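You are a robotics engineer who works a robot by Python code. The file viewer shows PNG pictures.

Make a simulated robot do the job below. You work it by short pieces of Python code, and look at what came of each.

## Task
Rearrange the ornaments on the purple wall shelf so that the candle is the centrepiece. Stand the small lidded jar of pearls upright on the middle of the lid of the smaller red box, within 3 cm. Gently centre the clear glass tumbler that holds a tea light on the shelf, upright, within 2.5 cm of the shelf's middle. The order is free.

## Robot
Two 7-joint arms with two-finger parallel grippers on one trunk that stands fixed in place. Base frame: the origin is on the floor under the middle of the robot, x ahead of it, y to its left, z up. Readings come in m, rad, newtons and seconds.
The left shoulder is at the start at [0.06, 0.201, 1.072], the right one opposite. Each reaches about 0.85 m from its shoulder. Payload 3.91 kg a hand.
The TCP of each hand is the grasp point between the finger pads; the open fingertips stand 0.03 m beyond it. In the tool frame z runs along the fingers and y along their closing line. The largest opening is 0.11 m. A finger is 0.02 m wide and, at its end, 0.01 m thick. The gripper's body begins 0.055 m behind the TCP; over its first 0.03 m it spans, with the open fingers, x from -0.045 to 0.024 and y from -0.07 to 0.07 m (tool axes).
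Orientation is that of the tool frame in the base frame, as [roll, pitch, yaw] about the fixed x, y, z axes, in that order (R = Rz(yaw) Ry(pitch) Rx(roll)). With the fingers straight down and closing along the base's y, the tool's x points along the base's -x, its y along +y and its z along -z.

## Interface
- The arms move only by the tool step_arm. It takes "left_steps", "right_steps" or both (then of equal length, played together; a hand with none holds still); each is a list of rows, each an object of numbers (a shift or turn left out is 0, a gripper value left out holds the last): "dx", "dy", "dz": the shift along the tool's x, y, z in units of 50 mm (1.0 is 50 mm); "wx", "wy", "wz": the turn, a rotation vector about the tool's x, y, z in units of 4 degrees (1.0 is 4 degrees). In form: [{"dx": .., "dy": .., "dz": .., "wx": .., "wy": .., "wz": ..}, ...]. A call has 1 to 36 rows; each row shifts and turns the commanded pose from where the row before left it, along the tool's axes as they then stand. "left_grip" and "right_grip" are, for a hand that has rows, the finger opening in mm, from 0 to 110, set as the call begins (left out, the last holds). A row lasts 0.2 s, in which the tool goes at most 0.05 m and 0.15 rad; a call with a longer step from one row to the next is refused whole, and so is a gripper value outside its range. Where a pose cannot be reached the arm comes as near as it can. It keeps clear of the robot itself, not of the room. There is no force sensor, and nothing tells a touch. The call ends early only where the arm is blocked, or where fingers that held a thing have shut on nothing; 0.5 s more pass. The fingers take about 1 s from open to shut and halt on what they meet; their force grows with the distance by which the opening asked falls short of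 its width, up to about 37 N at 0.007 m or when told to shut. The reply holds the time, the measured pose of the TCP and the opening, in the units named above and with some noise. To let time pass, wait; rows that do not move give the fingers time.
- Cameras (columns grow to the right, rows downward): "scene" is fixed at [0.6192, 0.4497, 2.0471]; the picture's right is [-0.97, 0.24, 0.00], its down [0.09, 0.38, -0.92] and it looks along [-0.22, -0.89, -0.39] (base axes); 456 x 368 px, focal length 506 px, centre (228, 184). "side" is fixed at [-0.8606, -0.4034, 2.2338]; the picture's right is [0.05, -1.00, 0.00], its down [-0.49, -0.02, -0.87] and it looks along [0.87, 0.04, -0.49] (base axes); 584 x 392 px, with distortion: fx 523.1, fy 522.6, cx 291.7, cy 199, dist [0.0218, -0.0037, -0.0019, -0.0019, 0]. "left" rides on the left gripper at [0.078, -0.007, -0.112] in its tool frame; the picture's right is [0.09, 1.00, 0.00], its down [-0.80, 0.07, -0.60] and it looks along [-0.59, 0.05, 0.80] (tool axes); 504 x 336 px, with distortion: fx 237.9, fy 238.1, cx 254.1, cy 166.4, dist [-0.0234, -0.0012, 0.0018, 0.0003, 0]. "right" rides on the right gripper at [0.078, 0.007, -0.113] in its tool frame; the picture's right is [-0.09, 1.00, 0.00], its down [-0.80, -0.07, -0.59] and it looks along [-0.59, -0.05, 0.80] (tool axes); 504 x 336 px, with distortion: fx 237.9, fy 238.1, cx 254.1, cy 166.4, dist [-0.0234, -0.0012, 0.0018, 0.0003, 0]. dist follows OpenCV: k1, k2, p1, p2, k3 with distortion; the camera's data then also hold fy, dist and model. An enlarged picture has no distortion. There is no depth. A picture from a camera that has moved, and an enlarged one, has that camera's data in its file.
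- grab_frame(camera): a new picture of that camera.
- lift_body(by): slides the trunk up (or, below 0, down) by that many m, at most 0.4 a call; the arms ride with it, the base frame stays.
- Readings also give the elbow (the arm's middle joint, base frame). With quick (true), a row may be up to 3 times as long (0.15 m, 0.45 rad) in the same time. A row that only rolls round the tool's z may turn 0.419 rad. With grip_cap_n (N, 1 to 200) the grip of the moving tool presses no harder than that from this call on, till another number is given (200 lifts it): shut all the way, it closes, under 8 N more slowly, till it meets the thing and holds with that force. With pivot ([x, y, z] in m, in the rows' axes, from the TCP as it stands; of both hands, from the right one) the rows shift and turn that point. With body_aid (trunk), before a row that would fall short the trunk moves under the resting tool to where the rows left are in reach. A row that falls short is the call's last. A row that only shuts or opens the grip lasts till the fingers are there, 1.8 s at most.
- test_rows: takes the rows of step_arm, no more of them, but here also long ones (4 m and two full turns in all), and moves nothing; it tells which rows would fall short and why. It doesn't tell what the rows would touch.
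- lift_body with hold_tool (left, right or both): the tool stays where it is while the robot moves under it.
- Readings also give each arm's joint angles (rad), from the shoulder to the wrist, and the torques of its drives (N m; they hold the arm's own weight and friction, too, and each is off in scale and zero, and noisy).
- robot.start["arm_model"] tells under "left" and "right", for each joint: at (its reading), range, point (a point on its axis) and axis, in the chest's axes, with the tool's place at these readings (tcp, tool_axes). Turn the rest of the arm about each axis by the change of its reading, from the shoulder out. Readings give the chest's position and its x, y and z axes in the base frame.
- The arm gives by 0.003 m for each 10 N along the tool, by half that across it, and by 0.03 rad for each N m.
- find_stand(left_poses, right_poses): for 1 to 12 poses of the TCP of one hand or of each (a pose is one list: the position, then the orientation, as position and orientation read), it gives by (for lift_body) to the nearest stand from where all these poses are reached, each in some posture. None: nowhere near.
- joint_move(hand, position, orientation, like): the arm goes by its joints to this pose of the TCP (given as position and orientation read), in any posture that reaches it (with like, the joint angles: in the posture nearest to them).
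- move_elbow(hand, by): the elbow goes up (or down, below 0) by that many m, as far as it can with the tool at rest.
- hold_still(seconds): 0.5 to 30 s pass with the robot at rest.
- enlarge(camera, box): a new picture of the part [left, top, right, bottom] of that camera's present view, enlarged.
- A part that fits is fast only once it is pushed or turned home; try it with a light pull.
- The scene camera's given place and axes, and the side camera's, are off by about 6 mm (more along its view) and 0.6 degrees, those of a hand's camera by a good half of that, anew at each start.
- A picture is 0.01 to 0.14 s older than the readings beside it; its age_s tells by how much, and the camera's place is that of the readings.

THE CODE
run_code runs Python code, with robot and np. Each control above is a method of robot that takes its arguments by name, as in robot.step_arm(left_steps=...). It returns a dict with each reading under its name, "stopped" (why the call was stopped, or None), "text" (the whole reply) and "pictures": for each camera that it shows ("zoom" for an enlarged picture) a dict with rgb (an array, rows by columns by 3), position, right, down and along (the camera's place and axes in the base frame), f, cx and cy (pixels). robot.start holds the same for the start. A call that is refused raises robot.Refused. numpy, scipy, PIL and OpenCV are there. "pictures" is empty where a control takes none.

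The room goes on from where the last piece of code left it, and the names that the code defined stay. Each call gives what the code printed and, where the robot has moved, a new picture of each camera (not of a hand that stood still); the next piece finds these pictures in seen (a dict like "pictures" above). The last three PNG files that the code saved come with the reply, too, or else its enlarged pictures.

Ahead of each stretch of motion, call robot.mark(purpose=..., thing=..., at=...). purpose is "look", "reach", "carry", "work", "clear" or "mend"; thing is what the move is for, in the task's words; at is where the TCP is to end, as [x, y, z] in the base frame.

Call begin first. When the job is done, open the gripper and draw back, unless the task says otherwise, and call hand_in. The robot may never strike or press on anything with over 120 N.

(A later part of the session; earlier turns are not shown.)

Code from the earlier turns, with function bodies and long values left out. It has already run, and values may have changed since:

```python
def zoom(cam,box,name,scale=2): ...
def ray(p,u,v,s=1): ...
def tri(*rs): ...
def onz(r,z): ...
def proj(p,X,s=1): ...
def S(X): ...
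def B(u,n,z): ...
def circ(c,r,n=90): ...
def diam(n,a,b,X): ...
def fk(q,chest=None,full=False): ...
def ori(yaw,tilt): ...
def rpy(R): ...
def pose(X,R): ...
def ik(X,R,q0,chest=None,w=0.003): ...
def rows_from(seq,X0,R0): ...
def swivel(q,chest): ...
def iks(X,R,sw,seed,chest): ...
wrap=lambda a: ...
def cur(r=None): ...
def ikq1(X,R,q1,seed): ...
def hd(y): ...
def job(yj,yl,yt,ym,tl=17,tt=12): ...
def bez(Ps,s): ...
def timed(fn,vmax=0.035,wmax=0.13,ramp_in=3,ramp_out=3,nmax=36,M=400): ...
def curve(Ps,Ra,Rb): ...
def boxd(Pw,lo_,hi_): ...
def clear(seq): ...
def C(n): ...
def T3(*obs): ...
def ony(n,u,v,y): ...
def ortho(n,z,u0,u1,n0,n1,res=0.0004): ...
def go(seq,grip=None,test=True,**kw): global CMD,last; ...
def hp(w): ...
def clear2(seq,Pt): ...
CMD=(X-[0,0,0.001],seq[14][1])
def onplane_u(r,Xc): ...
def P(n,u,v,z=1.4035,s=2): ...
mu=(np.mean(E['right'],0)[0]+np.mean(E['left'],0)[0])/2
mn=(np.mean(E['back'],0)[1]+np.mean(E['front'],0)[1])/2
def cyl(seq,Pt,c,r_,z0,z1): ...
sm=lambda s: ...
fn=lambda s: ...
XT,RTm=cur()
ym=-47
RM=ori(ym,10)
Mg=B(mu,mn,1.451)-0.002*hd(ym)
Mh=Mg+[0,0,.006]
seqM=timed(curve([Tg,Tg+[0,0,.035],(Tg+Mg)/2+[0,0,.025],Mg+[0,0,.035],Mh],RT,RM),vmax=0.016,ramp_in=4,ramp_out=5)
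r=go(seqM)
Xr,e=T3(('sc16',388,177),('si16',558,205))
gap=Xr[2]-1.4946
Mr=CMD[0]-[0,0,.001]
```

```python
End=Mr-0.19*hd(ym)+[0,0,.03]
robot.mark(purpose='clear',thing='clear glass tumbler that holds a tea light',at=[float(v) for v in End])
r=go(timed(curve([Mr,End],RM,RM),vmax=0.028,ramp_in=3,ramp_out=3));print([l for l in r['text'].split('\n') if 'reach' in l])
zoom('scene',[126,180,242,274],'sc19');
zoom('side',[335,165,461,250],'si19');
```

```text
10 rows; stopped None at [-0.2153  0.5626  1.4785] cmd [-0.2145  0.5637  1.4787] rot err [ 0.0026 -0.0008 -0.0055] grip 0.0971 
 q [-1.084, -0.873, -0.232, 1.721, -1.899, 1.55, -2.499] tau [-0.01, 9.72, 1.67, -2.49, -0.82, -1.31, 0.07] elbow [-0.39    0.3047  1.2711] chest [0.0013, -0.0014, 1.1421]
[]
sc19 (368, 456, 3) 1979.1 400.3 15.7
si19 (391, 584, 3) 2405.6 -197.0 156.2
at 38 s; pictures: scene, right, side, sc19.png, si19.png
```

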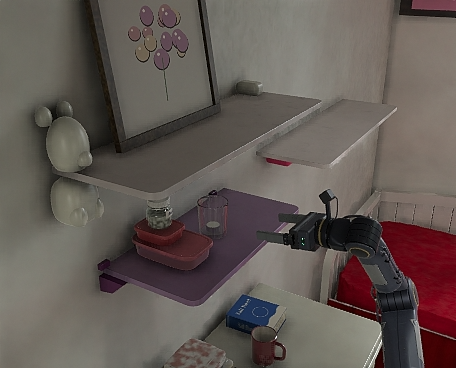

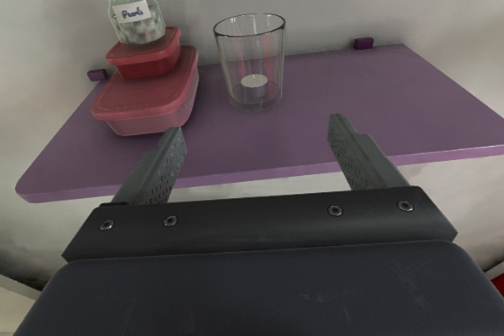

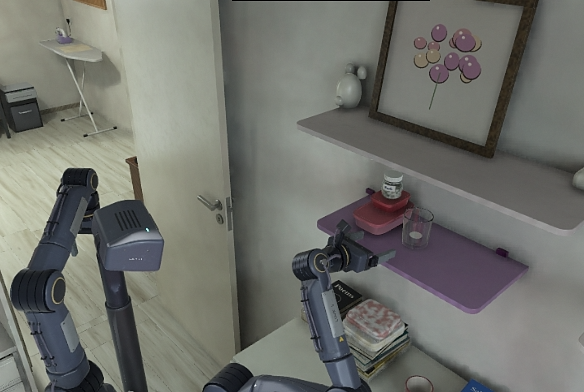

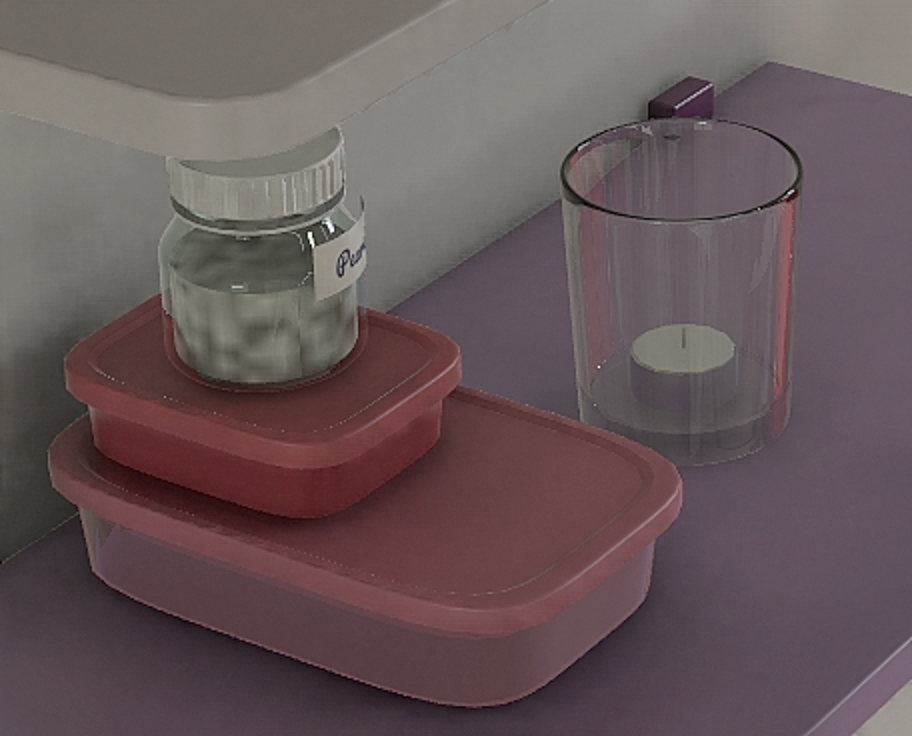

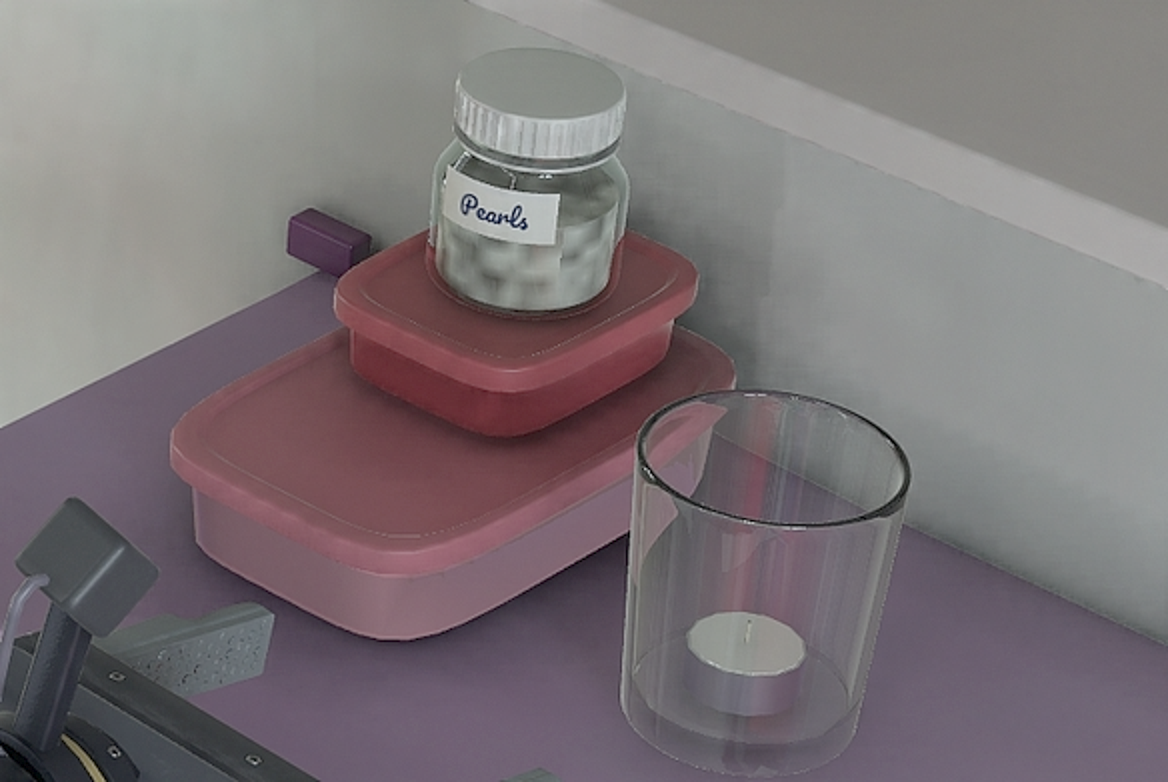

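```python
w=S(T3(('sc19',684,347),('si19',747,641))[0]);print('tumbler',w,np.hypot(w[0]-mu,w[1]-mn))
j=S(T3(('sc19',255,137),('si19',541,84))[0]);print('jar',j,np.hypot(j[0]+0.0806,j[1]-0.819))
for a,b in [((412,255),(335,293)),((862,225),(697,270)),((208,430),(171,435))]: print((P('si2',*a,1.46)-P('si19',*b,1.46)))
```

```text
tumbler [-0.2217  0.7561  1.43  ] 0.0007824558962560088
jar [-0.0818  0.8172  1.5469] 0.0021729493156951297
[-0.0013 -0.0012  0.    ]
[-0.0006 -0.0008  0.    ]
[-0.0006 -0.0003  0.    ]
at 38 s; pictures: none, as the robot has not moved
```

Request:
hand_in()

```text
Handed in.
```

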